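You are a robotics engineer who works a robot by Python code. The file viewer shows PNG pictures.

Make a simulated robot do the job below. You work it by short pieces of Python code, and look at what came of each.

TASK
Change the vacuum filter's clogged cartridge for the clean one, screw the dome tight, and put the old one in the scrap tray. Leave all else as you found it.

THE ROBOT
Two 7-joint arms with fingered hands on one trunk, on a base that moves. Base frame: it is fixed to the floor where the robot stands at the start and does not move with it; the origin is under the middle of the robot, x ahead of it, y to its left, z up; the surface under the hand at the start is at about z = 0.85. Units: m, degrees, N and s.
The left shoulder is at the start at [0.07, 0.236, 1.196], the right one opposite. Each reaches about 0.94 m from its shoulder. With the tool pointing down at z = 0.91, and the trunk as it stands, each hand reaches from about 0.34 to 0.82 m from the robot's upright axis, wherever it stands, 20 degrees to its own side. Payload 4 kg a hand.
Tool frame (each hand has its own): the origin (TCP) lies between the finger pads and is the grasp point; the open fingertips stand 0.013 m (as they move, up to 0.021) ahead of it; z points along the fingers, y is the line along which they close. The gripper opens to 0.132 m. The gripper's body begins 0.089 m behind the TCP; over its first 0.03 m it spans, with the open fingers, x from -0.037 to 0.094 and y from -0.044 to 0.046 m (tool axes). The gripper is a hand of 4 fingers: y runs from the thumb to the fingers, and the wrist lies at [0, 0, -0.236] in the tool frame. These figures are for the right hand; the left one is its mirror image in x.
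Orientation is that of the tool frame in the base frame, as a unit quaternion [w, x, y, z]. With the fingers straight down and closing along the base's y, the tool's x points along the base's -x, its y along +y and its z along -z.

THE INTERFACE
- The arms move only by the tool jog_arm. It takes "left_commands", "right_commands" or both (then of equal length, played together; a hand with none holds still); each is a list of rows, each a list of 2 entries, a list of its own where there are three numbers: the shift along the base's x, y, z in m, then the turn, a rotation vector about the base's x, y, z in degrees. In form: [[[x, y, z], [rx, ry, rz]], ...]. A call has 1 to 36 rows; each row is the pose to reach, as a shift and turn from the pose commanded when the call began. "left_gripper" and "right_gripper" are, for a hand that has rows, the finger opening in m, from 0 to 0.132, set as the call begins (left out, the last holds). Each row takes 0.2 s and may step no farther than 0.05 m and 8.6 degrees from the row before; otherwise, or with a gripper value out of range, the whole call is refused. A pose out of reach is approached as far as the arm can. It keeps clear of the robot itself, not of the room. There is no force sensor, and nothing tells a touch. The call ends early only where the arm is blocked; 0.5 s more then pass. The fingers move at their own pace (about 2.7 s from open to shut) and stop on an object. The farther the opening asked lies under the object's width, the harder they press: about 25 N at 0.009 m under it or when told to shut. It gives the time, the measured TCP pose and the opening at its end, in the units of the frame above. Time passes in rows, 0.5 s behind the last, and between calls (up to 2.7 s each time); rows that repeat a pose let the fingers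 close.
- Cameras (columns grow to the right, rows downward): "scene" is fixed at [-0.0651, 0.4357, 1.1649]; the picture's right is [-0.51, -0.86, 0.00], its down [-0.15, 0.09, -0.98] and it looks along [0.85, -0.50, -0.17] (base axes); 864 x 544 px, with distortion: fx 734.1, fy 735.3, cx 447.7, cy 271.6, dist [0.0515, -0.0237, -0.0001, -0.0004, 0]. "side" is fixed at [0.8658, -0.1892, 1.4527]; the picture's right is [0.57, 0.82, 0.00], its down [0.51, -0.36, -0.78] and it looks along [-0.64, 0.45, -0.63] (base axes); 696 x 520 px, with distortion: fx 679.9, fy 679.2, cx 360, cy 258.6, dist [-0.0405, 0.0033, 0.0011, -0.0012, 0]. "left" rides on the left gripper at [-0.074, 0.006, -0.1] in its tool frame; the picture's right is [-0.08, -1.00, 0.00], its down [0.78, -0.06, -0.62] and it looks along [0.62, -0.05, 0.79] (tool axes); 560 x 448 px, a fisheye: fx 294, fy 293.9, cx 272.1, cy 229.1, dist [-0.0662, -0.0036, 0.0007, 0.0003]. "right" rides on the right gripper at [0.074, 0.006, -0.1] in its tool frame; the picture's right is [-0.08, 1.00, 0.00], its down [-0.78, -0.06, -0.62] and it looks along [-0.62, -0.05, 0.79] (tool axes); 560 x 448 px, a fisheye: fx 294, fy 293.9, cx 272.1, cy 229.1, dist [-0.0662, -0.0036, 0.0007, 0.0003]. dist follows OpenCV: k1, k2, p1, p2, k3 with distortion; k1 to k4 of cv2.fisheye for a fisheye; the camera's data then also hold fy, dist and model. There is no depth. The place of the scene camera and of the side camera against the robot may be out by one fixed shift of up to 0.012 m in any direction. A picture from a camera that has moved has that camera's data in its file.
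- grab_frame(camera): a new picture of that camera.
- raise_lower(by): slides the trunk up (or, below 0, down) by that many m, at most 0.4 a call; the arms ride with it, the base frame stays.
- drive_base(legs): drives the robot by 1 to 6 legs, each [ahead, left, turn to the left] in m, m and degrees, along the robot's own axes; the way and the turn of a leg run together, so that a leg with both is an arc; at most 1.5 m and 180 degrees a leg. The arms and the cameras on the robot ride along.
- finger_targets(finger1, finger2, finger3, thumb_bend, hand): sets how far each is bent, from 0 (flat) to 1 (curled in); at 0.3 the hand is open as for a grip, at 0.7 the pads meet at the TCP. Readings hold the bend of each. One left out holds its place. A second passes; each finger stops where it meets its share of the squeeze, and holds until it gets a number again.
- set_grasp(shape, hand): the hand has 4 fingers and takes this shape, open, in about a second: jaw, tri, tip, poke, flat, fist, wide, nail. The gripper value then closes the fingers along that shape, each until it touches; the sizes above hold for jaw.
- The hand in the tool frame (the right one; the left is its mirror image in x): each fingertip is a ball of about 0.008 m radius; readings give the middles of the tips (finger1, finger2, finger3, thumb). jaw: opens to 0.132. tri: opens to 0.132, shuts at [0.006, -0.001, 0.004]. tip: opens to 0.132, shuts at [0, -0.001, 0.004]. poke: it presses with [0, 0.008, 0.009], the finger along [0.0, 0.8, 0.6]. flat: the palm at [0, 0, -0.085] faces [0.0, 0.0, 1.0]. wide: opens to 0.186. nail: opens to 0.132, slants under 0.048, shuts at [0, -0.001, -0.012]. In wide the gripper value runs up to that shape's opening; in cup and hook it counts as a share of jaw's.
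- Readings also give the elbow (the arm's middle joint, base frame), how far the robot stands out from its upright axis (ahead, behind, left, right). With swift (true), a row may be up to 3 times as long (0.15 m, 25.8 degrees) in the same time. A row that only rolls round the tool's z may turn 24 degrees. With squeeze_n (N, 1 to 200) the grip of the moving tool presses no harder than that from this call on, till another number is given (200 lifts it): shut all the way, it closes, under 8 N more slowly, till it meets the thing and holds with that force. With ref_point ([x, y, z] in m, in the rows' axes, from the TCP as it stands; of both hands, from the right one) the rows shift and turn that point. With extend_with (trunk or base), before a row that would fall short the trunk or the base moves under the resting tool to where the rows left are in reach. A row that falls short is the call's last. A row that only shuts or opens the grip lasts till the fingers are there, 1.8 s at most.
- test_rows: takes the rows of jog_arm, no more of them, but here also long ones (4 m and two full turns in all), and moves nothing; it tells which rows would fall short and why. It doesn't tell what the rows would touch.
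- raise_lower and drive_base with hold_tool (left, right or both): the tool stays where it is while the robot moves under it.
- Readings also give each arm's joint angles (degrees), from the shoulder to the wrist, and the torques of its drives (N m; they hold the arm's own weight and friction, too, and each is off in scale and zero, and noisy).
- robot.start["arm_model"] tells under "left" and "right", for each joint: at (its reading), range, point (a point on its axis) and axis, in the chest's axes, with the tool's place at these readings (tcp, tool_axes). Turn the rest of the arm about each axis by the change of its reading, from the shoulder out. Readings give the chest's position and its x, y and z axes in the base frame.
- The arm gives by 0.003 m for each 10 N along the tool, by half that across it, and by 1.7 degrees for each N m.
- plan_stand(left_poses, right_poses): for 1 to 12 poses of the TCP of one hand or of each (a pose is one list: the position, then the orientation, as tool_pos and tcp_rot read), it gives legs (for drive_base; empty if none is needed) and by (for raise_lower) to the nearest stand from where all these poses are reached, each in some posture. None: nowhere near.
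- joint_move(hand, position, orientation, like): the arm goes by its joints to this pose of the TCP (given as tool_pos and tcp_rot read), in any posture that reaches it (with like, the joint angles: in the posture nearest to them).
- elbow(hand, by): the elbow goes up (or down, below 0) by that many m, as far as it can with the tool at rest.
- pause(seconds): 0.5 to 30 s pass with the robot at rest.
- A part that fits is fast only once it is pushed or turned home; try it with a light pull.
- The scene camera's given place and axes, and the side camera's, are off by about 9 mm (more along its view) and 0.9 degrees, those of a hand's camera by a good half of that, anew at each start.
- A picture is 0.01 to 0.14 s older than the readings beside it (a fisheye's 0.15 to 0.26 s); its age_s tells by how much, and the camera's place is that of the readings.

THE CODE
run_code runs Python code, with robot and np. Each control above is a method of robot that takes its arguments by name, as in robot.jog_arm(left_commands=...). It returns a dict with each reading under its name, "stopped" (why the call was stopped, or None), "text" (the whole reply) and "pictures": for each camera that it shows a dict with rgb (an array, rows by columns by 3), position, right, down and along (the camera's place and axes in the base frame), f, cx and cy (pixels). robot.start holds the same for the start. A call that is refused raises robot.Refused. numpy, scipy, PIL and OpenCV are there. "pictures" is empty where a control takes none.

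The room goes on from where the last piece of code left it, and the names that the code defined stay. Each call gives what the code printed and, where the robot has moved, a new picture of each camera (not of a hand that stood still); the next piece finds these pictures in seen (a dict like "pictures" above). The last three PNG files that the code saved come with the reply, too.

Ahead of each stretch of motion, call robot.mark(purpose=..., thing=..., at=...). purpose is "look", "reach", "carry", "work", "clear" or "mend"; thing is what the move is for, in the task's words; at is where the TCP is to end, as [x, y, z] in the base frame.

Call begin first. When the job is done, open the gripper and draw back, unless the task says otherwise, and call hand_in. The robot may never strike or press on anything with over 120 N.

Request:
begin()

```text
The code runs in /workdir/runs/start0.
time: 0.0
left_tool_pos: [0.4053, 0.2695, 1.1191]
left_tcp_rot: [-0.001, 0.0, 1.0, 0.001]
left_grip_width: 0.1316
left_shape: jaw
left_bend: [0.3, 0.3, 0.3, 0.3]
left_fingertips: [[-0.0229, 0.0734, 0.0049], [-0.0001, 0.0737, 0.0049], [0.0228, 0.074, 0.0043], [0.0004, -0.0763, 0.0038]]
left_joint angles: [-8.0, 144.9, 28.9, 125.5, -58.6, 48.3, -111.1]
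left_joint torques: [10.17, 7.29, 3.14, -4.64, 0.08, -0.03, 0.02]
left_elbow: [0.1388, 0.4248, 1.4808]
right_tool_pos: [0.5479, -0.106, 1.0678]
right_tcp_rot: [-0.002, 0.0, 1.0, 0.0]
right_grip_width: 0.1318
right_shape: jaw
right_bend: [0.3, 0.3, 0.3, 0.3]
right_fingertips: [[0.0234, 0.0742, 0.0049], [-0.0001, 0.0744, 0.0054], [-0.0236, 0.0737, 0.005], [-0.0003, -0.0748, 0.004]]
right_joint angles: [125.1, 19.7, -110.0, 89.3, -83.7, 32.7, 65.5]
right_joint torques: [18.23, -3.73, 5.99, -7.73, -0.19, -0.08, 0.34]
right_elbow: [0.3508, -0.3267, 1.3822]
trunk travel left (down, up): [-0.675, 0.265]
robot x, y, heading: [-0.0002, 0.0003, 0.1]
stands out: [0.602, 0.288, 0.504, 0.401]
chest position: [0.004, 0.0011, 1.1963]
chest axes: [[1.0, 0.0, -0.0031], [0.0, 1.0, -0.0006], [0.0031, 0.0006, 1.0]]
at 0 s; pictures: scene, right, left, side
```

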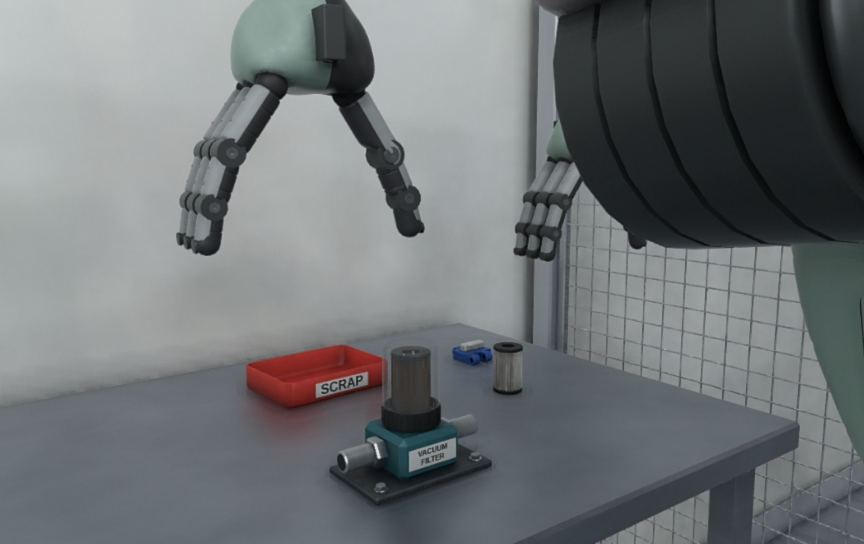

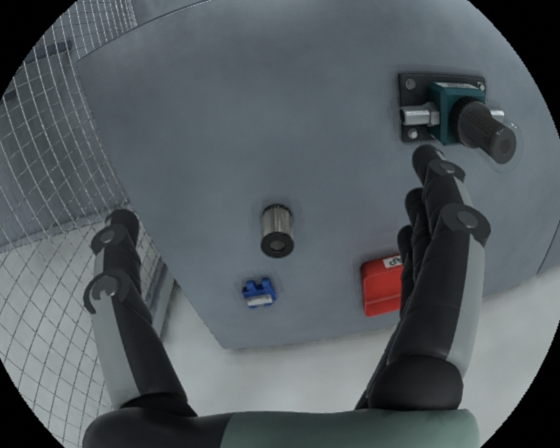

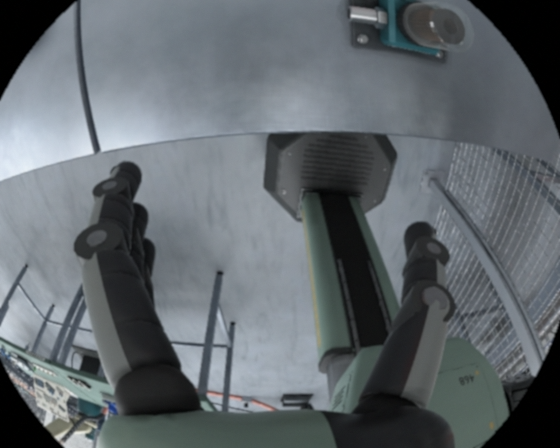

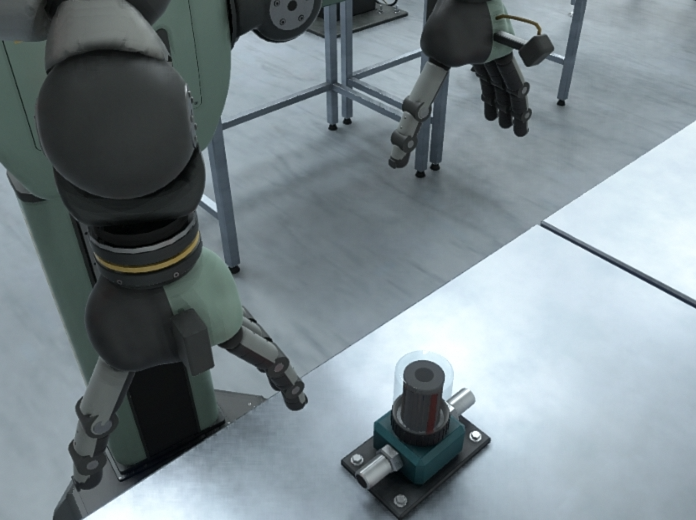

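```python
import cv2, json
from PIL import Image
S=robot.start
print(S.keys())
for k,v in S['pictures'].items():
    print(k,{a:(b if a!='rgb' else b.shape) for a,b in v.items()})
print(S['arm_model'])
def crop(p,box,sc,name):
    im=Image.fromarray(p['rgb']).crop(box)
    im=im.resize((int(im.width*sc),int(im.height*sc)),Image.BICUBIC); im.save(name)
P0=S['pictures']
crop(P0['scene'],(320,320,540,510),5,'a.png')
crop(P0['side'],(330,335,510,520),5,'b.png')
crop(P0['right'],(220,50,540,330),3.5,'c.png')
```

```text
dict_keys(['stopped', 'text', 'time', 'left_tool_pos', 'left_tcp_rot', 'left_grip_width', 'left_shape', 'left_bend', 'left_fingertips', 'left_joint angles', 'left_joint torques', 'left_elbow', 'right_tool_pos', 'right_tcp_rot', 'right_grip_width', 'right_shape', 'right_bend', 'right_fingertips', 'right_joint angles', 'right_joint torques', 'right_elbow', 'trunk travel left (down, up)', 'robot x, y, heading', 'stands out', 'chest position', 'chest axes', 'pictures', 'arm_model'])
scene {'position': array([-0.0651,  0.4357,  1.1649]), 'right': array([-0.5084, -0.8611,  0.    ]), 'down': array([-0.1502,  0.0887, -0.9847]), 'along': array([ 0.8479, -0.5006, -0.1745]), 'f': 734.1, 'cx': 447.7, 'cy': 271.6, 'fy': 735.3, 'dist': array([ 0.0515, -0.0237, -0.0001, -0.0004,  0.    ]), 'model': 'radial', 'age_s': 0.082, 'rgb': (544, 864, 3)}
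right {'position': array([ 0.4753, -0.0996,  1.1682]), 'right': array([ 7.72e-02,  9.97e-01, -7.00e-04]), 'down': array([ 0.786 , -0.0604,  0.6152]), 'along': array([ 0.6133, -0.0481, -0.7883]), 'f': 294.0, 'cx': 272.1, 'cy': 229.1, 'fy': 293.9, 'dist': array([-0.0662, -0.0036,  0.0007,  0.0003]), 'model': 'fisheye', 'age_s': 0.253, 'rgb': (448, 560, 3)}
left {'position': array([0.4779, 0.2737, 1.22  ]), 'right': array([ 7.930e-02, -9.968e-01, -6.000e-04]), 'down': array([-0.7839, -0.0627,  0.6178]), 'along': array([-0.6159, -0.0485, -0.7864]), 'f': 294.0, 'cx': 272.1, 'cy': 229.1, 'fy': 293.9, 'dist': array([-0.0662, -0.0036,  0.0007,  0.0003]), 'model': 'fisheye', 'age_s': 0.221, 'rgb': (448, 560, 3)}
side {'position': array([ 0.8658, -0.1892,  1.4527]), 'right': array([0.5733, 0.8193, 0.    ]), 'down': array([ 0.5126, -0.3586, -0.7802]), 'along': array([-0.6392,  0.4473, -0.6256]), 'f': 679.9, 'cx': 360.0, 'cy': 258.6, 'fy': 679.2, 'dist': array([-0.0405,  0.0033,  0.0011, -0.0012,  0.    ]), 'model': 'radial', 'age_s': 0.106, 'rgb': (520, 696, 3)}
{'left': {'at': [-8.03, 144.86, 28.87, 125.45, -58.56, 48.31, -111.07], 'range': [[-66.0, 170.0], [-23.0, 147.0], [-147.0, 147.0], [2.0, 144.0], [-84.0, 84.0], [-115.0, 115.0], [-172.0, 172.0]], 'point': [[0.0663, 0.1615, 0.0006], [0.0663, 0.2348, 0.0006], [0.0779, 0.2947, 0.0851], [0.1335, 0.4221, 0.287], [0.3414, 0.246, 0.2143], [0.3963, 0.2672, 0.1624], [0.3966, 0.2672, 0.1074]], 'axis': [[0.0, -1.0, -0.0006], [0.9906, 0.0001, -0.1367], [-0.1118, -0.575, -0.8105], [0.4093, 0.7165, -0.5648], [-0.6163, -0.2393, -0.7503], [-0.3605, 0.9328, -0.0015], [-0.0055, -0.0006, 1.0]], 'slides': [False, False, False, False, False, False, False], 'tcp': [0.3976, 0.2673, -0.0739], 'tool_axes': [[-1.0, -0.001, -0.0055], [-0.001, 1.0, 0.0006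], [0.0055, 0.0006, -1.0]]}, 'right': {'at': [125.08, 19.7, -110.05, 89.26, -83.69, 32.73, 65.54], 'range': [[-66.0, 170.0], [-23.0, 147.0], [-147.0, 147.0], [2.0, 144.0], [-84.0, 84.0], [-115.0, 115.0], [-172.0, 172.0]], 'point': [[0.0663, -0.163, 0.0004], [0.0663, -0.2363, 0.0003], [0.1464, -0.2714, 0.057], [0.3476, -0.3257, 0.186], [0.5023, -0.0901, 0.1781], [0.5412, -0.1077, 0.1122], [0.5415, -0.1076, 0.0572]], 'axis': [[0.0, -1.0, -0.0006], [0.5773, 0.0005, -0.8165], [0.7687, -0.3375, 0.5433], [-0.4479, 0.3222, 0.834], [0.7627, -0.349, 0.5445], [0.4144, 0.9101, 0.0028], [0.0053, 0.0006, -1.0]], 'slides': [False, False, False, False, False, False, False], 'tcp': [0.5425, -0.1075, -0.1241], 'tool_axes': [[-1.0, 0.0004, -0.0053], [0.0004, 1.0, 0.0006], [0.0053, 0.0006, -1.0]]}}
at 0 s; pictures: a.png, b.png, c.png
```

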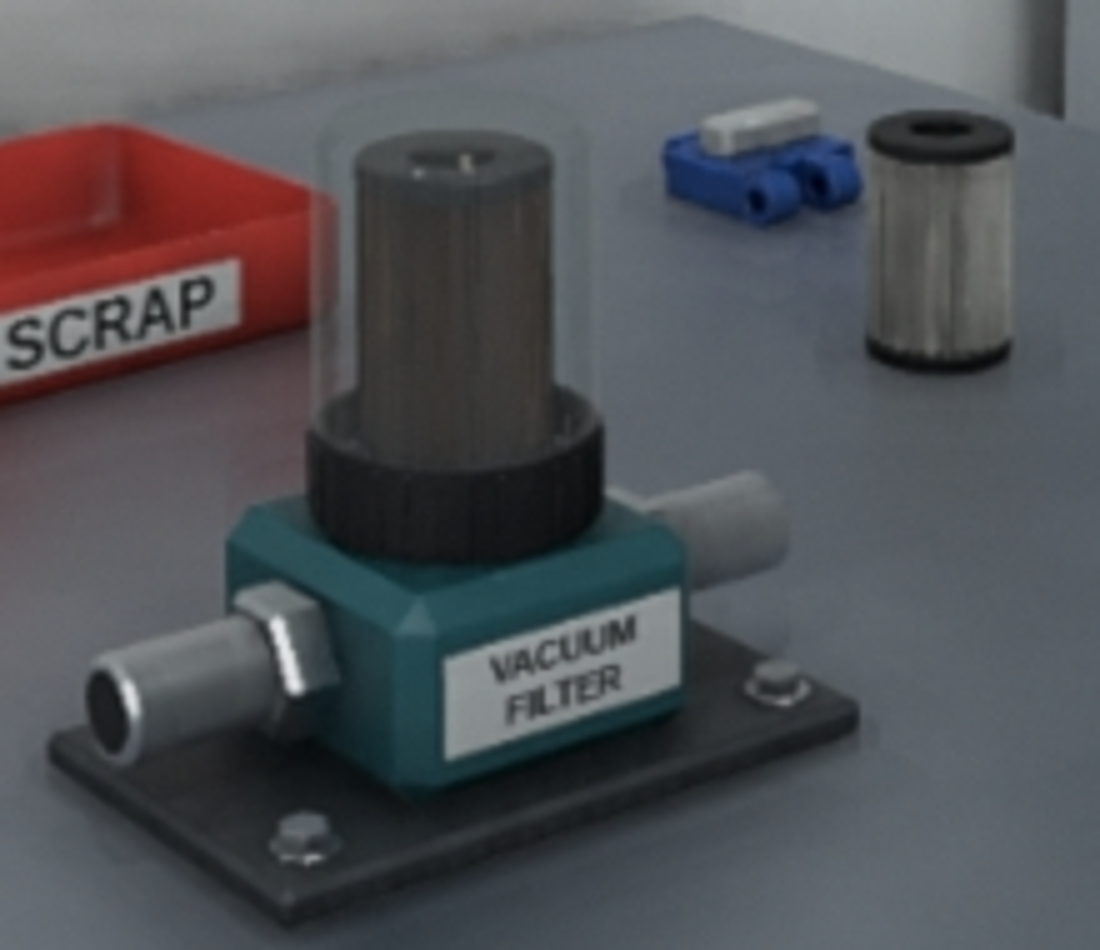

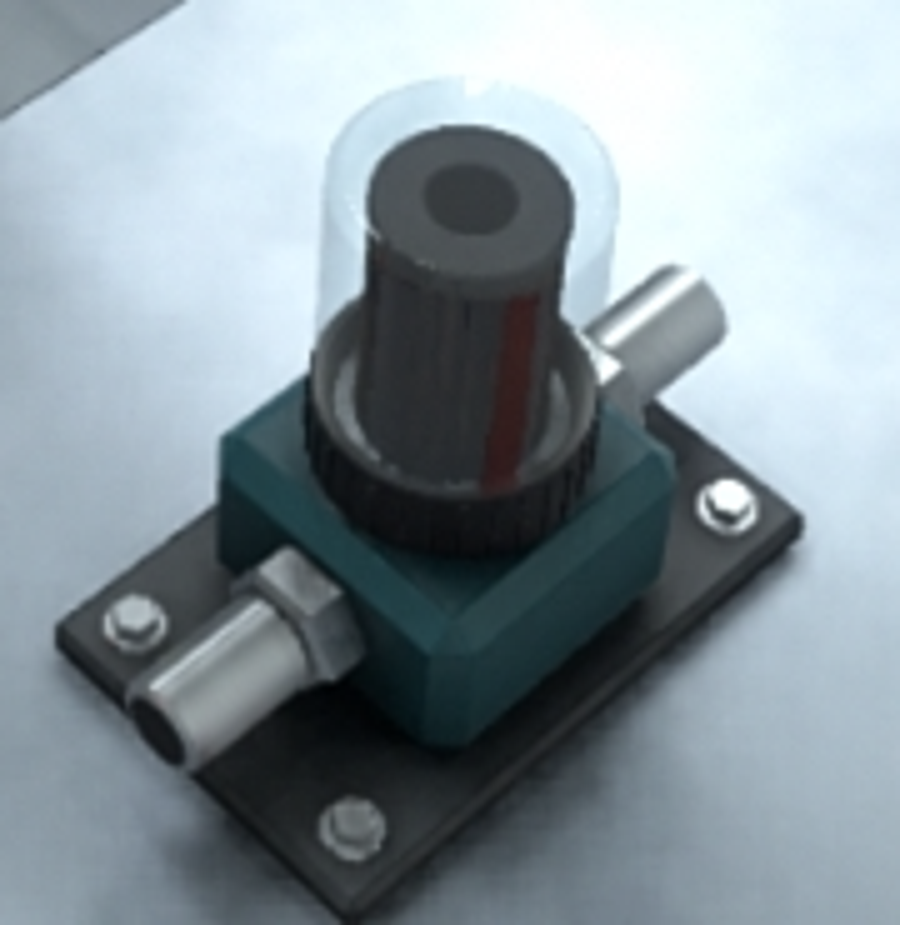

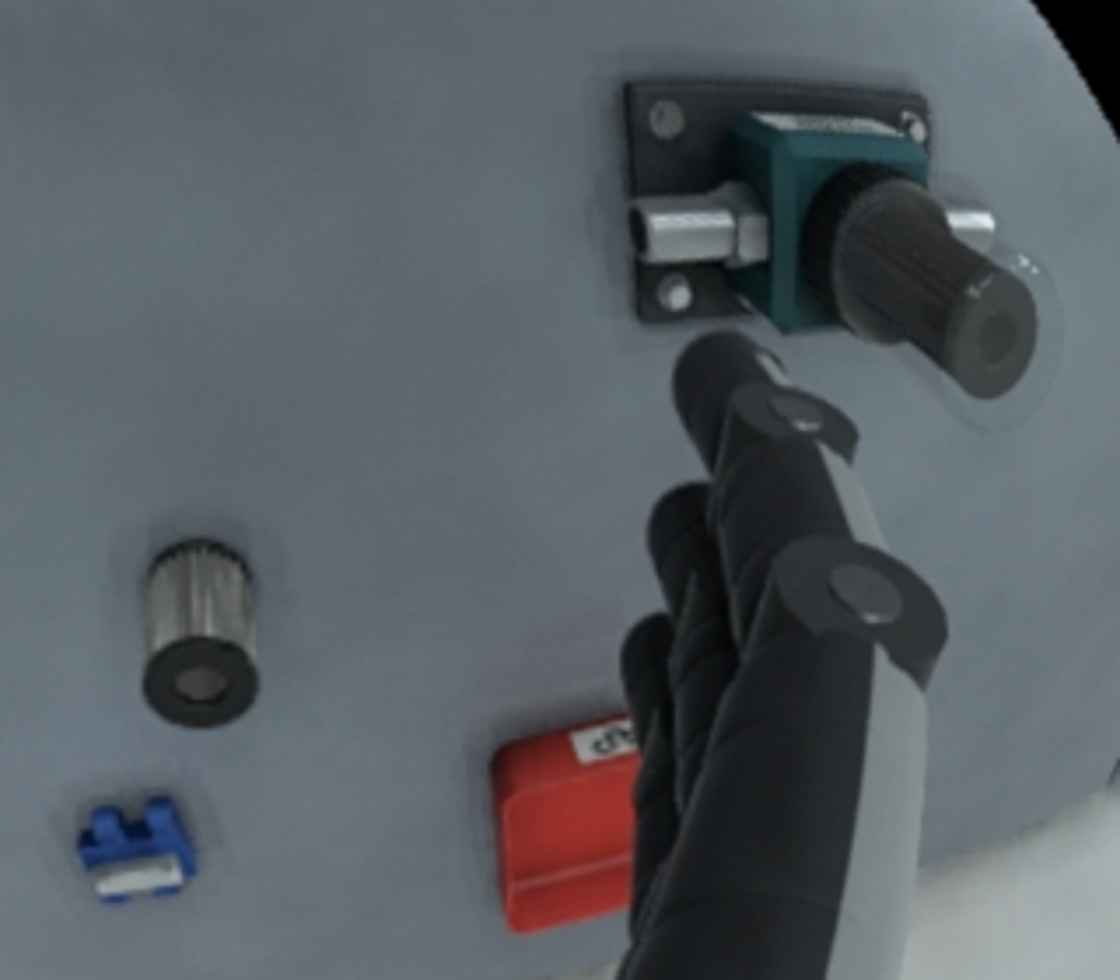

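```python
from scipy.spatial.transform import Rotation as Rot
from scipy.optimize import least_squares
def Kmat(p): return np.array([[p['f'],0,p['cx']],[0,p.get('fy',p['f']),p['cy']],[0,0,1.]])
def Rm(p):
    M=np.stack([p['right'],p['down'],p['along']],1)
    u,s,vt=np.linalg.svd(M); return u@vt
def ray(p,uv):
    a=np.array(uv,float).reshape(-1,1,2)
    if p['model']=='fisheye': n=cv2.fisheye.undistortPoints(a,Kmat(p),np.array(p['dist'],float))
    else: n=cv2.undistortPoints(a,Kmat(p),np.array(p['dist'],float))
    d=Rm(p)@np.array([n[0,0,0],n[0,0,1],1.]); return np.array(p['position']),d/np.linalg.norm(d)
def proj(p,X):
    X=np.atleast_2d(np.array(X,float)); C=(X-p['position'])@Rm(p)
    if p['model']=='fisheye':
        r=np.hypot(C[:,0],C[:,1]); th=np.arctan2(r,C[:,2]); k=p['dist']
        td=th*(1+k[0]*th**2+k[1]*th**4+k[2]*th**6+k[3]*th**8)
        return np.stack([p['f']*td*C[:,0]/r+p['cx'],p['fy']*td*C[:,1]/r+p['cy']],1)
    o,_=cv2.projectPoints(C,np.zeros(3),np.zeros(3),Kmat(p),np.array(p['dist'],float)); return o[:,0]
def tri(obs):
    A=np.zeros((3,3));b=np.zeros(3);rs=[ray(p,uv) for p,uv in obs]
    for o,d in rs:
        M=np.eye(3)-np.outer(d,d);A+=M;b+=M@o
    X=np.linalg.solve(A,b)
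    return X,[round(float(np.linalg.norm(np.cross(X-o,d))),4) for o,d in rs]
def onz(p,uv,z):
    o,d=ray(p,uv); return o+d*(z-o[2])/d[2]
sc,sd,rc,lc=P0['scene'],P0['side'],P0['right'],P0['left']
def c2(box,s,uv): return (box[0]+(uv[0]+.5)/s-.5,box[1]+(uv[1]+.5)/s-.5)
A=lambda u,v:c2((320,320),5,(u,v)); B=lambda u,v:c2((330,335),5,(u,v)); C=lambda u,v:c2((220,50),3.5,(u,v))
print('old top',tri([(sc,A(455,158)),(sd,B(471,200)),(rc,C(995,337))]))
print('old top',tri([(sc,A(455,158)),(sd,B(471,200))]))
print('bolt -x -y',tri([(sc,A(778,675)),(sd,B(135,617)),(rc,C(666,118))]))
print('bolt +x -y',tri([(sd,B(352,822)),(rc,C(677,294))]))
print('clean top',tri([(sc,A(941,128)),(rc,C(201,682))]))
for z in (.85,):
    print('clean base front', onz(sc,A(939,372),z), onz(rc,C(199,540),z))
    print('plate corner', onz(sc,A(290,922),z), onz(sc,A(858,732),z),onz(sc,A(50,762),z))
crop(P0['left'],(330,0,490,80),6,'a.png')
crop(P0['scene'],(230,325,400,425),6,'b.png')
```

```text
old top (array([0.54678885, 0.11368582, 0.96528471]), [0.0026, 0.0051, 0.0038])
old top (array([0.54623381, 0.11270303, 0.96331281]), [0.0035, 0.0035])
bolt -x -y (array([0.52202298, 0.05274409, 0.85294995]), [0.0035, 0.005, 0.0021])
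bolt +x -y (array([0.58498196, 0.05841117, 0.85605928]), [0.0039, 0.0039])
clean top (array([ 0.70782406, -0.11241489,  0.89897755]), [0.001, 0.001])
clean base front [ 0.662896   -0.08193773  0.85      ] [ 0.68220156 -0.11016035  0.85      ]
plate corner [0.4871839  0.18136054 0.85      ] [0.49976197 0.05241417 0.85      ] [0.56862689 0.19410649 0.85      ]
at 0 s; pictures: a.png, b.png
```

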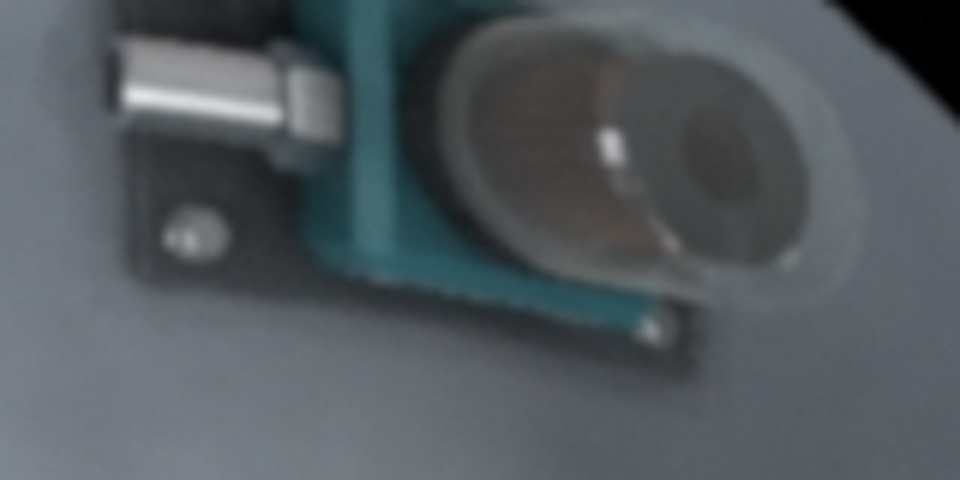

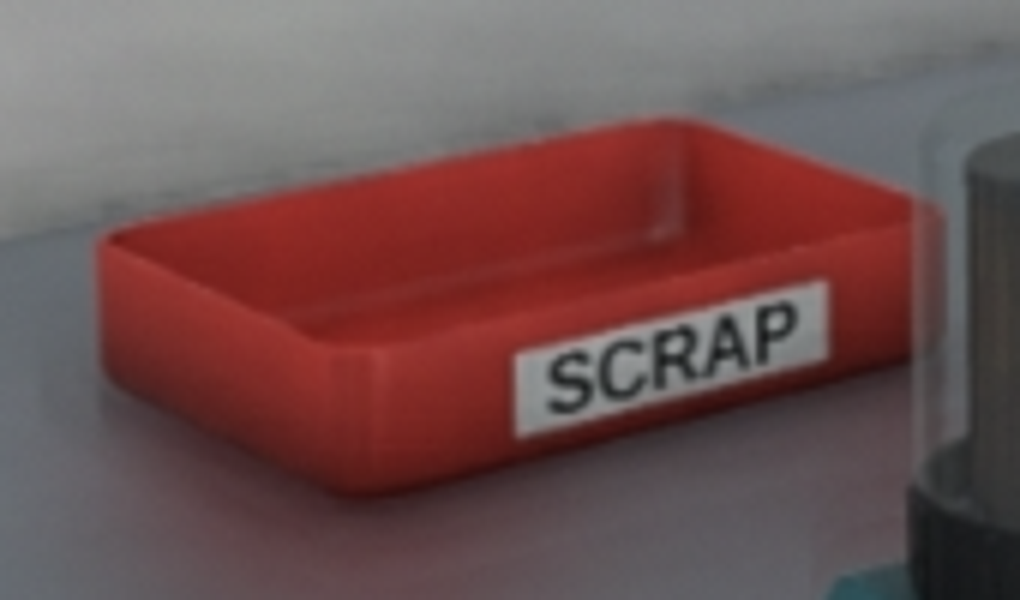

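```python
from PIL import ImageDraw
def Rq(q): return Rot.from_quat([q[1],q[2],q[3],q[0]])
def tips(r,h): return np.array(r[h+'_tool_pos'])+Rq(r[h+'_tcp_rot']).apply(np.array(r[h+'_fingertips']))
def overlay(p,pts,box,s,name,lines=None,gain=1.0):
    arr=np.clip(p['rgb'].astype(float)*gain,0,255).astype(np.uint8)
    im=Image.fromarray(arr).crop(box); im=im.resize((int(im.width*s),int(im.height*s)),Image.BICUBIC)
    d=ImageDraw.Draw(im)
    f=lambda uv:((uv[0]-box[0]+.5)*s-.5,(uv[1]-box[1]+.5)*s-.5)
    if pts is not None and len(pts):
        for uv in proj(p,pts):
            x,y=f(uv); d.ellipse([x-2,y-2,x+2,y+2],fill=(255,255,0))
    for L in (lines or []):
        d.line([f(uv) for uv in proj(p,L)],fill=(0,255,0),width=1)
    if name: im.save(name)
    return im
def circ(c,r,n=48): 
    t=np.linspace(0,2*np.pi,n+1); return np.array(c)+np.stack([r*np.cos(t),r*np.sin(t),0*t],1)
T=np.vstack([tips(S,'left'),tips(S,'right')]); print(T)
def cat(ims,name):
    W=sum(i.width for i in ims);H=max(i.height for i in ims);o=Image.new('RGB',(W,H));x=0
    for i in ims: o.paste(i,(x,0));x+=i.width
    o.save(name)
cat([overlay(sc,T,(165,190,245,270),5,None,gain=1.6),overlay(sc,T,(375,180,445,260),5,None,gain=1.6),overlay(sc,T,(505,200,585,280),5,None,gain=1.6),overlay(sc,T,(610,200,670,280),5,None,gain=1.6)],'a.png')
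cat([overlay(sd,T,(375,110,435,190),5,None,gain=1.3),overlay(sd,T,(470,80,550,160),5,None,gain=1.3),overlay(sd,T,(255,350,325,430),5,None,gain=1.3),overlay(sd,T,(55,430,125,510),5,None,gain=1.3)],'b.png')
cat([overlay(rc,T,(80,120,520,320),2,None,gain=1.3),overlay(lc,T,(80,120,520,320),2,None,gain=1.3)],'c.png')
```

```text
[[ 0.4281903   0.3429097   1.11430102]
 [ 0.40539035  0.34320965  1.11434722]
 [ 0.38249159  0.34350841  1.11499362]
 [ 0.40489225  0.19320775  1.11514822]
 [ 0.52448059 -0.0318      1.06299364]
 [ 0.5479784  -0.0316      1.06239964]
 [ 0.57147981 -0.0323      1.06270564]
 [ 0.548184   -0.1808      1.06379883]]
at 0 s; pictures: a.png, b.png, c.png
```

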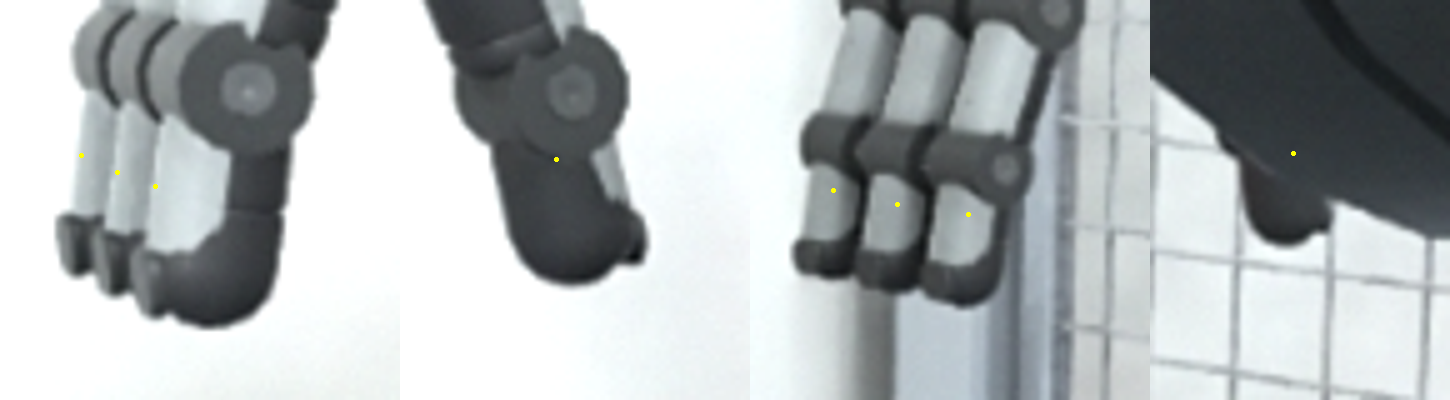

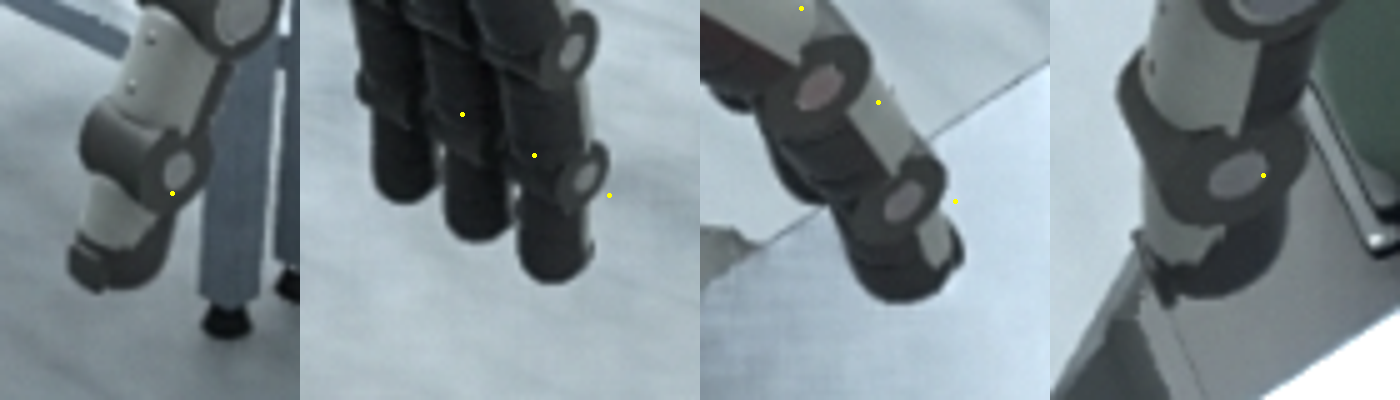

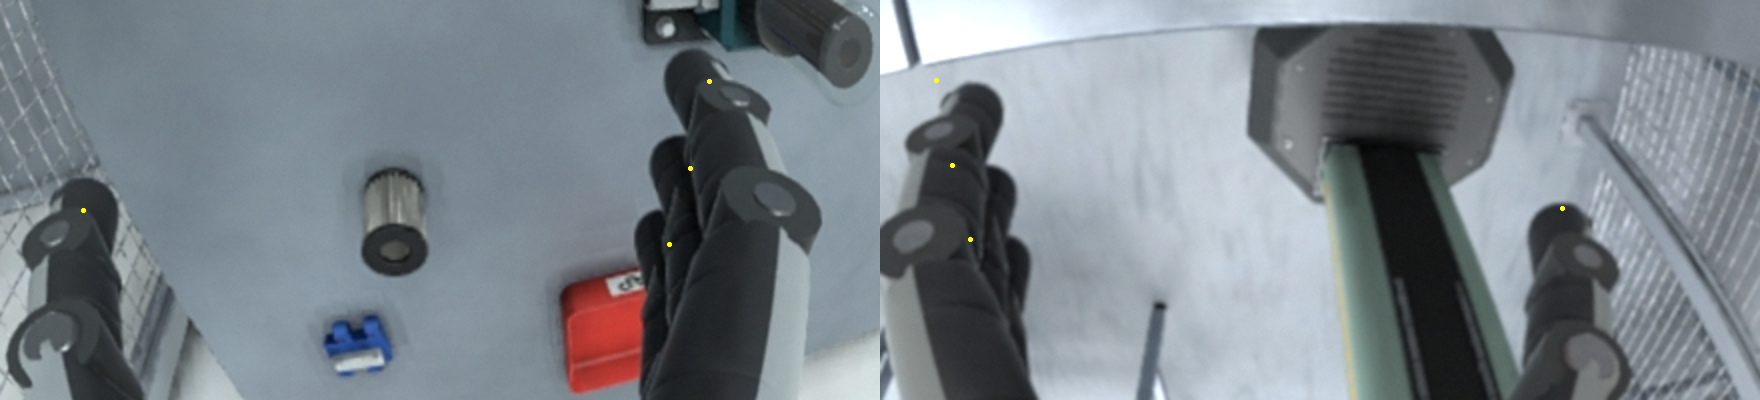

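```python
def grid(p,box,s,gain=1.0,gamma=1.0,step=10,pts=None,lines=None):
    q=dict(p); q['rgb']=(255*(p['rgb']/255.)**gamma).astype(np.uint8)
    im=overlay(q,pts,box,s,None,gain=gain,lines=lines); d=ImageDraw.Draw(im)
    for u in range((box[0]//step+1)*step,box[2],step):
        x=(u-box[0]+.5)*s-.5; d.line([x,0,x,8],fill=(255,255,0)); d.text((x-8,10),str(u),fill=(255,255,0))
    for v in range((box[1]//step+1)*step,box[3],step):
        y=(v-box[1]+.5)*s-.5; d.line([0,y,8,y],fill=(255,255,0)); d.text((10,y-5),str(v),fill=(255,255,0))
    return im
cat([grid(rc,(90,190,160,280),7,gamma=.6),grid(rc,(385,135,475,275),7,gamma=.6)],'a.png')
cat([grid(lc,(90,150,175,275),7,gamma=.6),grid(lc,(390,210,460,290),7,gamma=.6)],'b.png')
```

```text
at 0 s; pictures: a.png, b.png
```

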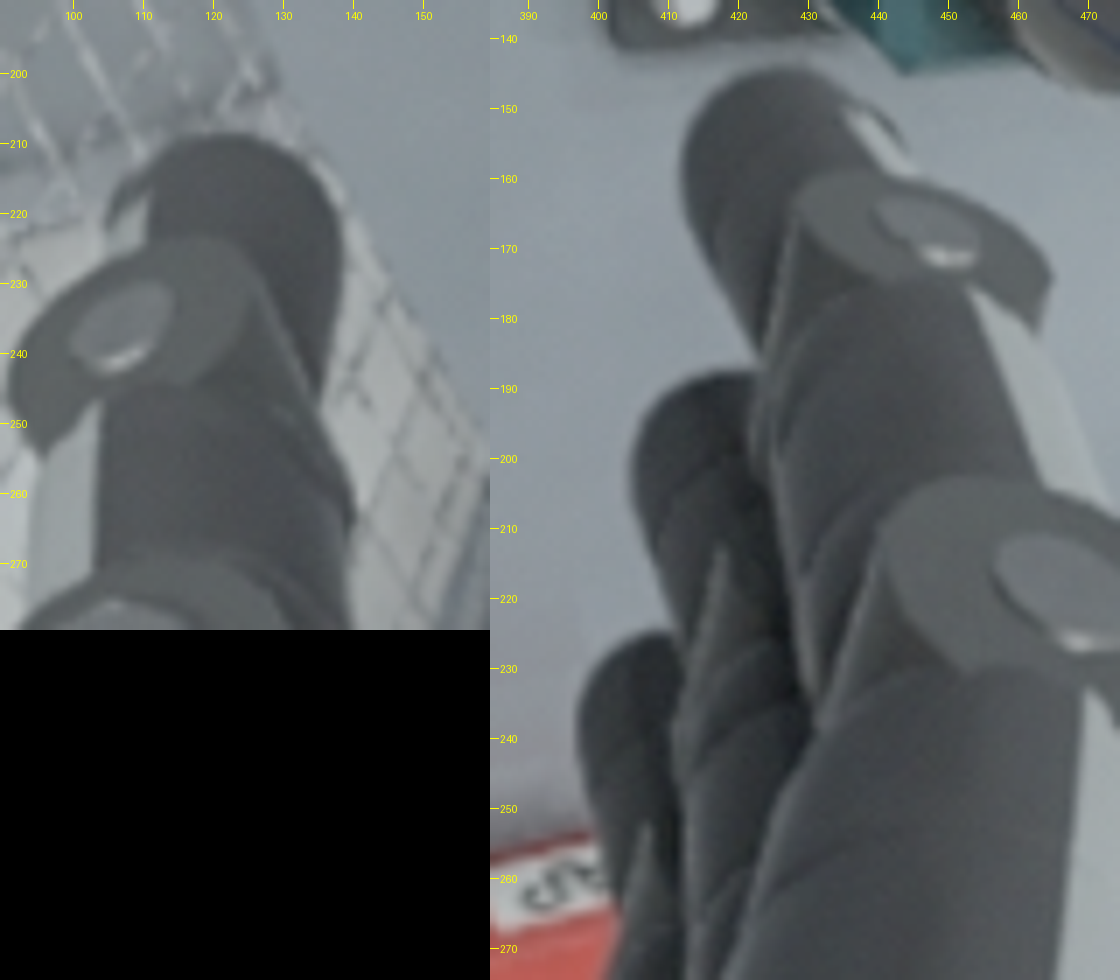

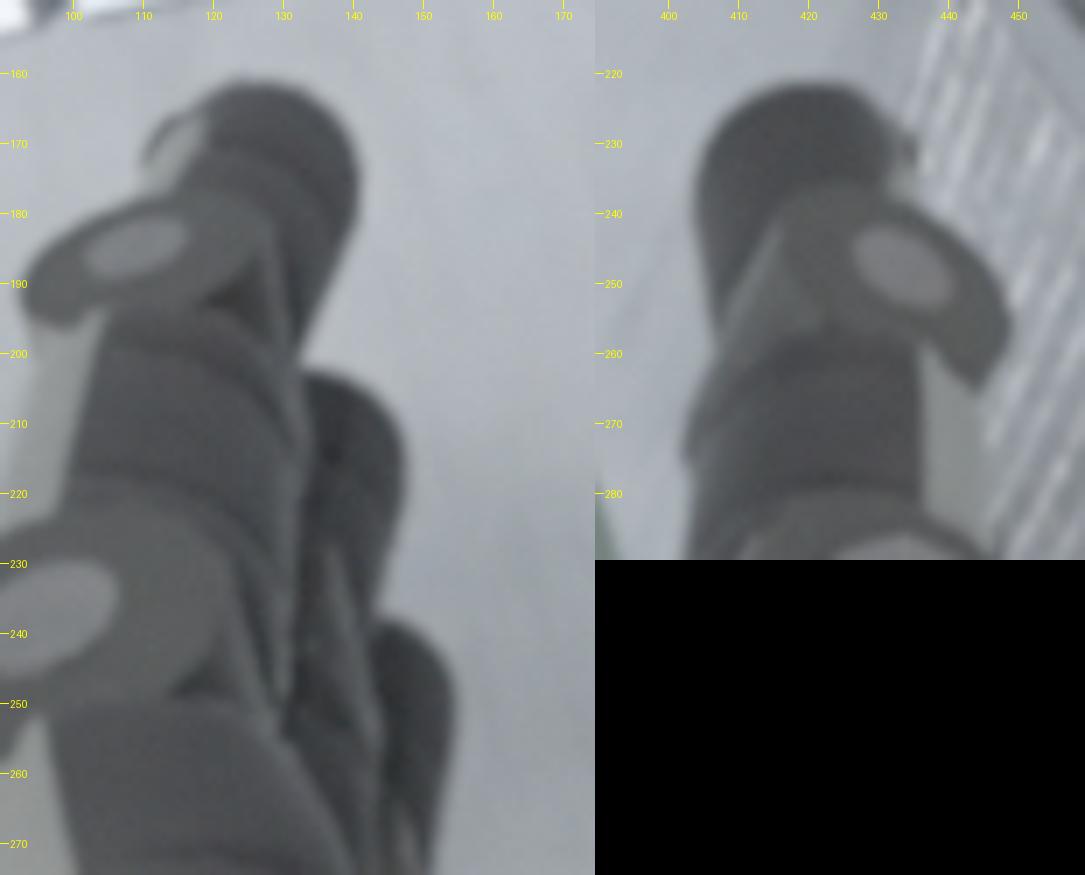

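```python
def corr(p,x):
    q=dict(p); R=Rm(p); R2=R@Rot.from_rotvec(x[3:]).as_matrix()
    q['position']=np.array(p['position'])+R@x[:3]; q['right'],q['down'],q['along']=R2[:,0],R2[:,1],R2[:,2]; return q
TL,TR=tips(S,'left'),tips(S,'right')
def cc(b,s,u,v): return c2(b,s,(u,v))
L_=lambda u,v:c2((330,0),6,(u,v))
OBS=[ # cam, picture, pixel, point, sigma
('right',rc,(123,224.5),TR[3],1.5),('right',rc,(426.7,159.7),TR[0],1.5),('right',rc,(418.7,202),TR[1],1.5),('right',rc,(410,238.3),TR[2],1.5),
('left',lc,(126.3,176.5),TL[0],1.5),('left',lc,(133.8,216.5),TL[1],1.5),('left',lc,(142,250.7),TL[2],1.5),('left',lc,(418.8,236.3),TL[3],1.5),
('scene',sc,cc((165,190),5,218,270),TL[2],1.5),('scene',sc,cc((375,180),5,172,230),TL[3],1.5),
('scene',sc,cc((505,200),5,215,272),TR[0],1.5),('scene',sc,cc((505,200),5,147,258),TR[1],2),('scene',sc,cc((610,200),5,133,212),TR[3],1.5),
('side',sd,cc((375,110),5,128,252),TL[3],1.5),('side',sd,cc((470,80),5,104,172),TL[2],1.2),('side',sd,cc((470,80),5,177,209),TL[1],1.2),('side',sd,cc((470,80),5,252,250),TL[0],1.2),
('side',sd,cc((255,350),5,200,258),TR[2],1.5),('side',sd,cc((55,430),5,175,243),TR[3],2),
('scene',sc,A(455,158),'oldtop',.7),('side',sd,B(471,200),'oldtop',.7),('right',rc,C(995,337),'oldtop',.7),('left',lc,L_(718,160),'oldtop',.7),
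('scene',sc,A(778,671),'b--',.7),('side',sd,B(135,615),'b--',.7),('right',rc,C(668,119),'b--',.7),('left',lc,L_(658,328),'b--',1.2),
('side',sd,B(352,822),'b+-',.7),('right',rc,C(678,295),'b+-',.7),
('scene',sc,A(305,826),'b-+',.7),('left',lc,L_(200,235),'b-+',.7),('right',rc,C(916,130),'b-+',1.2),
('scene',sc,A(941,128),'cleantop',.7),('right',rc,C(201,682),'cleantop',.7),
('scene',sc,A(108,714),'pipe+',.7),('left',lc,L_(112,80),'pipe+',1.2),
('side',sd,B(157,733),'pipe-',.7),('right',rc,C(639,231),'pipe-',.8),
('scene',sc,A(857,705),'pc--',1),('side',sd,B(57,632),'pc--',1),('right',rc,C(627,84),'pc--',1),
]
CAMS=['scene','side','left','right']
def solve(OBS,verbose=True):
    names=sorted({o[3] for o in OBS if isinstance(o[3],str)})
    X0=[tri([(o[1],o[2]) for o in OBS if isinstance(o[3],str) and o[3]==n])[0] for n in names]
    def res(x,split=False):
        cs={c:x[6*i:6*i+6] for i,c in enumerate(CAMS)}; X=dict(zip(names,x[24:].reshape(-1,3))); r=[]
        for c,p,uv,pt,sg in OBS:
            r+=list((proj(corr(p,cs[c]),X[pt] if isinstance(pt,str) else pt)[0]-uv)/sg)
        if split: return cs,X,np.array(r).reshape(-1,2)
        for c in CAMS:
            k=1 if c in('scene','side') else .55
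            r+=list(cs[c][:3]/(np.array([.007,.007,.011])*k))+list(cs[c][3:]/(np.radians(.7)*k))
        return np.array(r)
    s=least_squares(res,np.r_[np.zeros(24),np.ravel(X0)],x_scale=.01,loss='soft_l1',f_scale=2)
    cs,X,r=res(s.x,True)
    if verbose:
        for c in CAMS: print(c,np.round(cs[c][:3]*1000,1),np.round(np.degrees(cs[c][3:]),2))
        cov=np.linalg.inv(s.jac.T@s.jac); sg=np.sqrt(np.diag(cov))[24:].reshape(-1,3)
        for n,g in zip(names,sg): print(n,np.round(X[n],4),np.round(g*1000,1))
        print([(o[0],o[3] if isinstance(o[3],str) else 'tip',np.round(e*o[4],1).tolist()) for o,e in zip(OBS,r) if np.abs(e).max()>1.3])
    return cs,X
CS,X=solve(OBS)
```

```text
scene [ -1.8  -7.7 -16.7] [ 0.22  0.04 -0.26]
side [ 5.6 -4.3 -6. ] [0.55 0.31 0.38]
left [ -4.7  -6.3 -10.8] [-0.   -0.08 -0.05]
right [ 1.2  0.2 -4. ] [-0.29  0.09  0.46]
b+- [0.5855 0.0647 0.8619] [1.3 1.2 2. ]
b-+ [0.5081 0.1705 0.8622] [1.4 1.1 1.6]
b-- [0.5215 0.057  0.8624] [1.2 0.9 1.3]
cleantop [ 0.7018 -0.1098  0.9107] [2.4 1.2 2.1]
oldtop [0.5474 0.1179 0.9735] [0.8 0.8 0.9]
pc-- [0.5116 0.044  0.856 ] [1.3 1.1 1.5]
pipe+ [0.5383 0.1969 0.8785] [2.2 1.3 1.9]
pipe- [0.5571 0.0379 0.8811] [1.2 1.1 2. ]
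[]
at 0 s; pictures: none, as the robot has not moved
```

```python
def cam(name,p): return corr(p,CS[name])
F=X['oldtop'][:2].copy()
def ring(c,z,r): return circ([c[0],c[1],z],r)
Ls=[ring(F,.9735,.0188),ring(F,.9185,.028),ring(F,.9005,.028),ring(F,.980,.026)]
cat([grid(cam('scene',sc),(370,330,460,450),8,gamma=.7,lines=Ls),grid(cam('side',sd),(380,340,470,460),8,gamma=.9,lines=Ls)],'a.png')
cat([grid(cam('scene',sc),(370,330,460,450),8,gamma=.7),grid(cam('side',sd),(380,340,470,460),8,gamma=.9)],'b.png')
Cn=X['cleantop'][:2]
Lc=[ring(Cn,.9107,.0188),ring(Cn,.85,.0188)]
cat([grid(cam('scene',sc),(480,330,540,405),9,gamma=.7,lines=Lc),grid(cam('right',rc),(250,190,310,265),9,gamma=.7,lines=Lc),grid(cam('right',rc),(440,85,530,175),7,gamma=.7,lines=Ls)],'c.png')
```

```text
at 0 s; pictures: a.png, b.png, c.png
```

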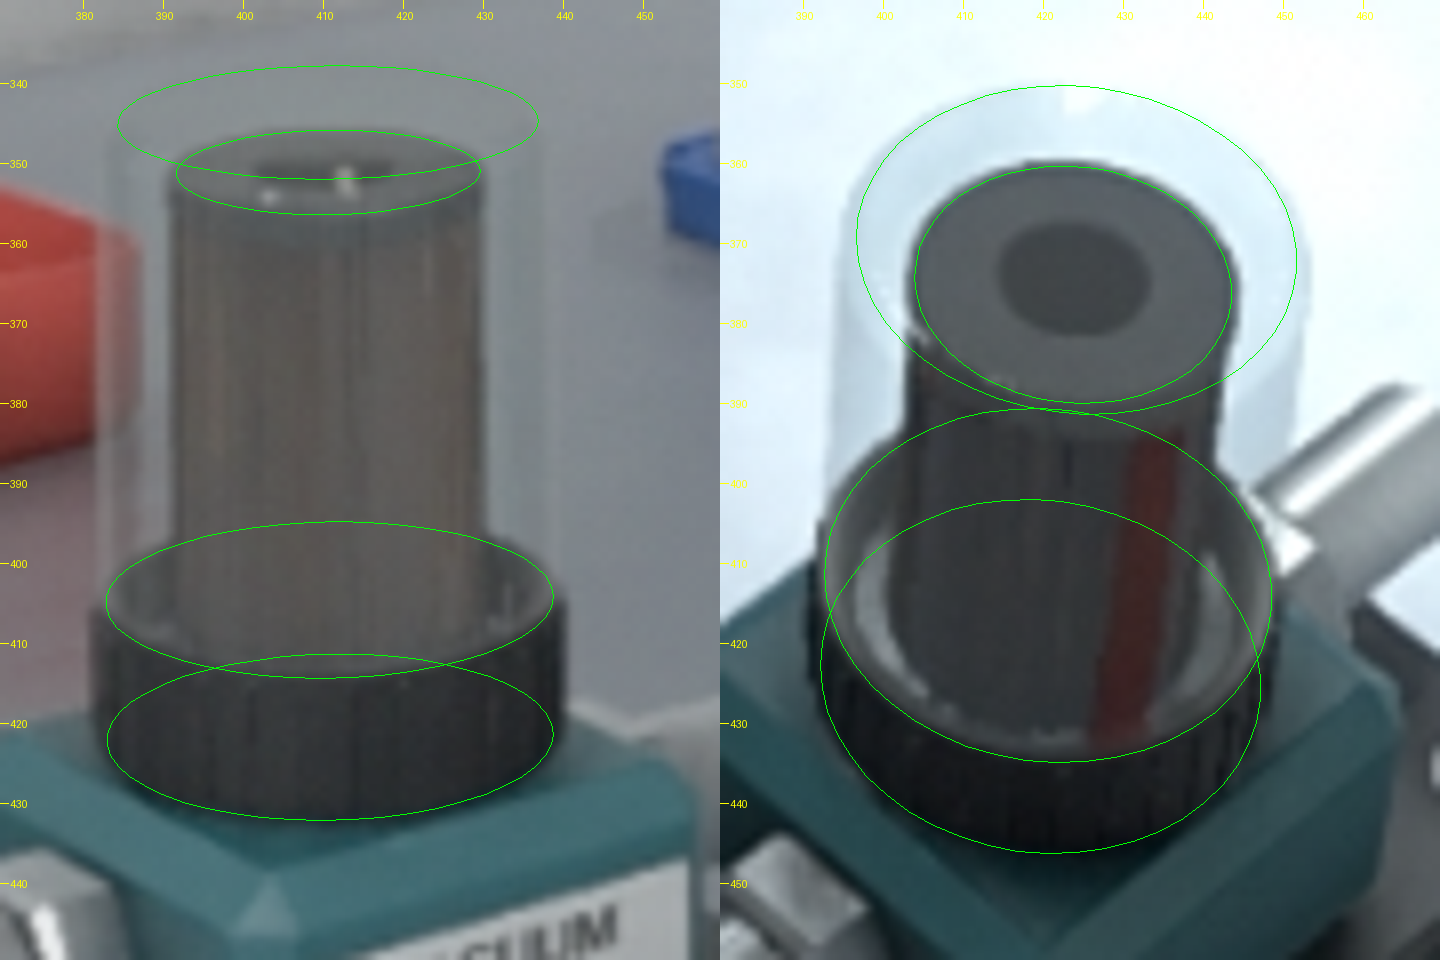

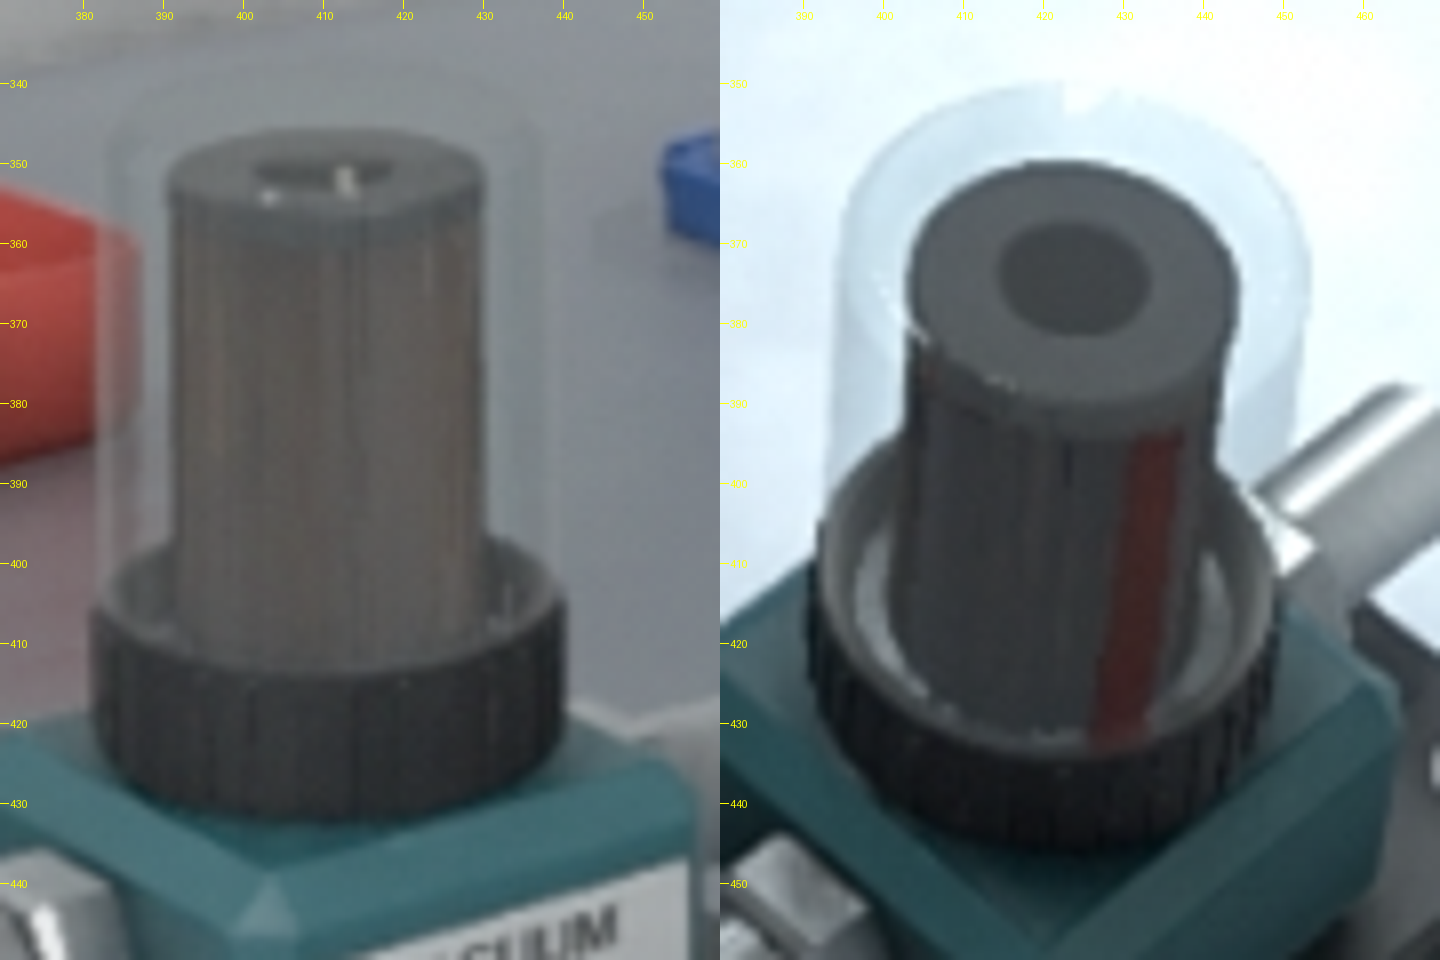

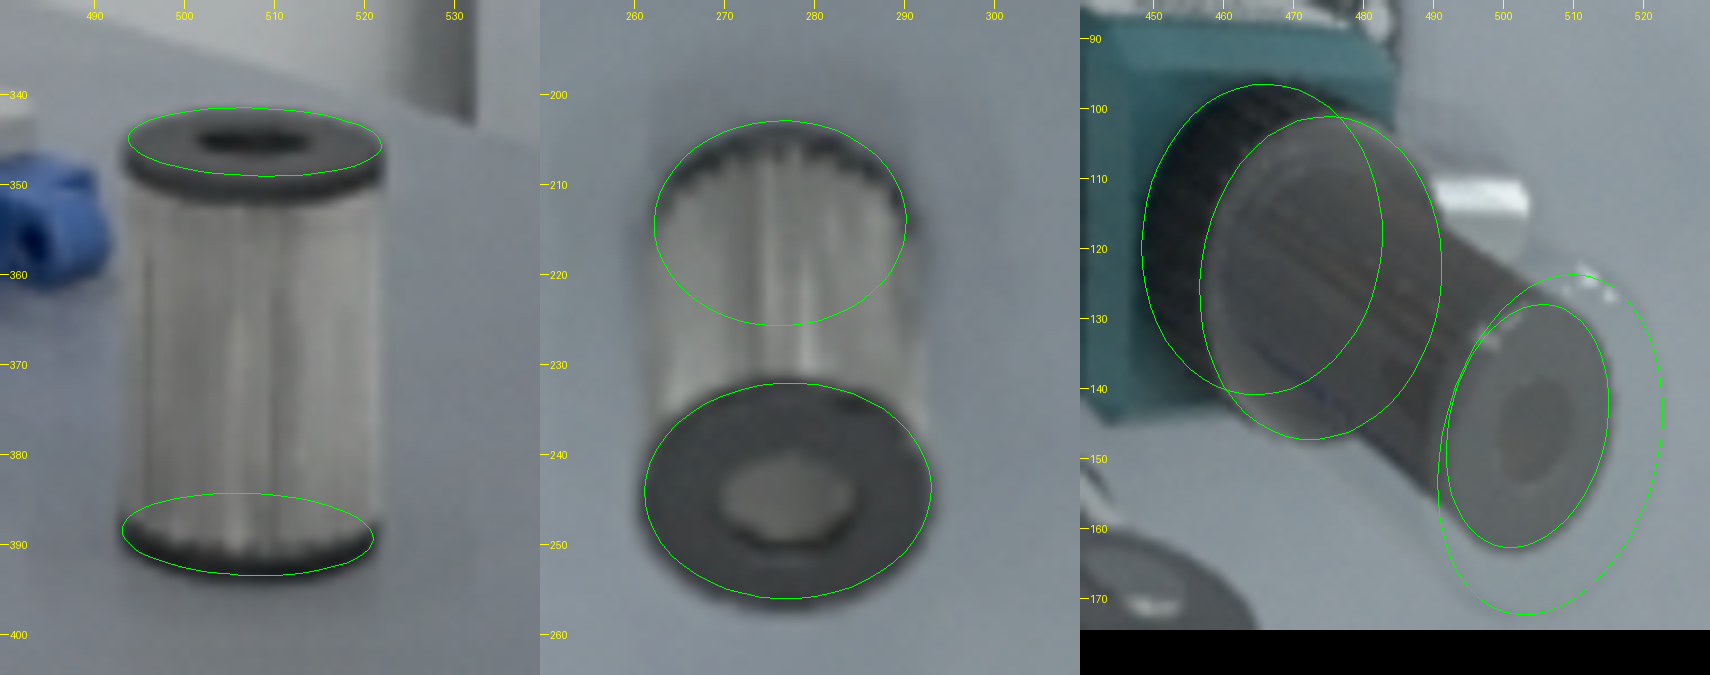

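```python
sC=cam('scene',sc); rC=cam('right',rc); D=lambda u,v:c2((230,325),6,(u,v))
b=onz(sC,D(360,497),.85); print('front bottom',b)
o,d=ray(sC,D(355,345)); t=np.linalg.norm(b[:2]-o[:2])/np.linalg.norm(d[:2]); print('front top',o+d*t)
zt=(o+d*t)[2]
for uv in [(100,240),(350,345),(945,215),(675,118)]: print(np.round(onz(sC,D(*uv),zt),3))
print('rc',[np.round(onz(rC,C(*uv),zt),3) for uv in [(505,800),(512,930)]])
print('valve',onz(sC,A(760,200),.86))
pL=np.array(S['left_tool_pos'])
tgt=np.array([F[0],F[1],.957])
for y0 in (-50,-70,-90):
    rows=[[list(tgt-pL+[0,0,.09]),[0,0,y0]],[list(tgt-pL),[0,0,y0]]]
    print(y0,robot.test_rows(left_commands=rows)['text'])
```

```text
front bottom [0.77993793 0.16694553 0.85      ]
front top [0.77996411 0.16702626 0.88289477]
[0.88  0.192 0.883]
[0.78  0.168 0.883]
[0.802 0.021 0.883]
[0.91  0.042 0.883]
rc [array([0.808, 0.017, 0.883]), array([0.914, 0.038, 0.883])]
valve [ 0.81276231 -0.12331079  0.86      ]
-50 left hand would fall short: row 1, 2 (row 1: joint 2, 5 at its end (1 is at the shoulder); short by 0.08 m and 18.0 degrees; another posture of the arm reaches the last pose; with extend_with the robot looks for a place from which the rows are in reach)
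left fingertips at the last pose, as now bent (base frame): [[0.617, 0.146, 0.952], [0.602, 0.164, 0.952], [0.587, 0.182, 0.952], [0.487, 0.068, 0.953]]
-70 left hand would fall short: row 1, 2 (row 1: joint 2, 5 at its end (1 is at the shoulder); short by 0.08 m and 25.0 degrees; another posture of the arm reaches the last pose; with extend_with the robot looks for a place from which the rows are in reach)
left fingertips at the last pose, as now bent (base frame): [[0.623, 0.12, 0.952], [0.615, 0.142, 0.952], [0.607, 0.163, 0.952], [0.474, 0.09, 0.953]]
-90 left hand would fall short: row 1, 2 (row 1: joint 2, 5 at its end (1 is at the shoulder); short by 0.079 m and 33.0 degrees; another posture of the arm reaches the last pose; with extend_with the robot looks for a place from which the rows are in reach)
left fingertips at the last pose, as now bent (base frame): [[0.62, 0.094, 0.952], [0.619, 0.117, 0.952], [0.619, 0.14, 0.952], [0.469, 0.116, 0.953]]
at 0 s; pictures: scene, side
```

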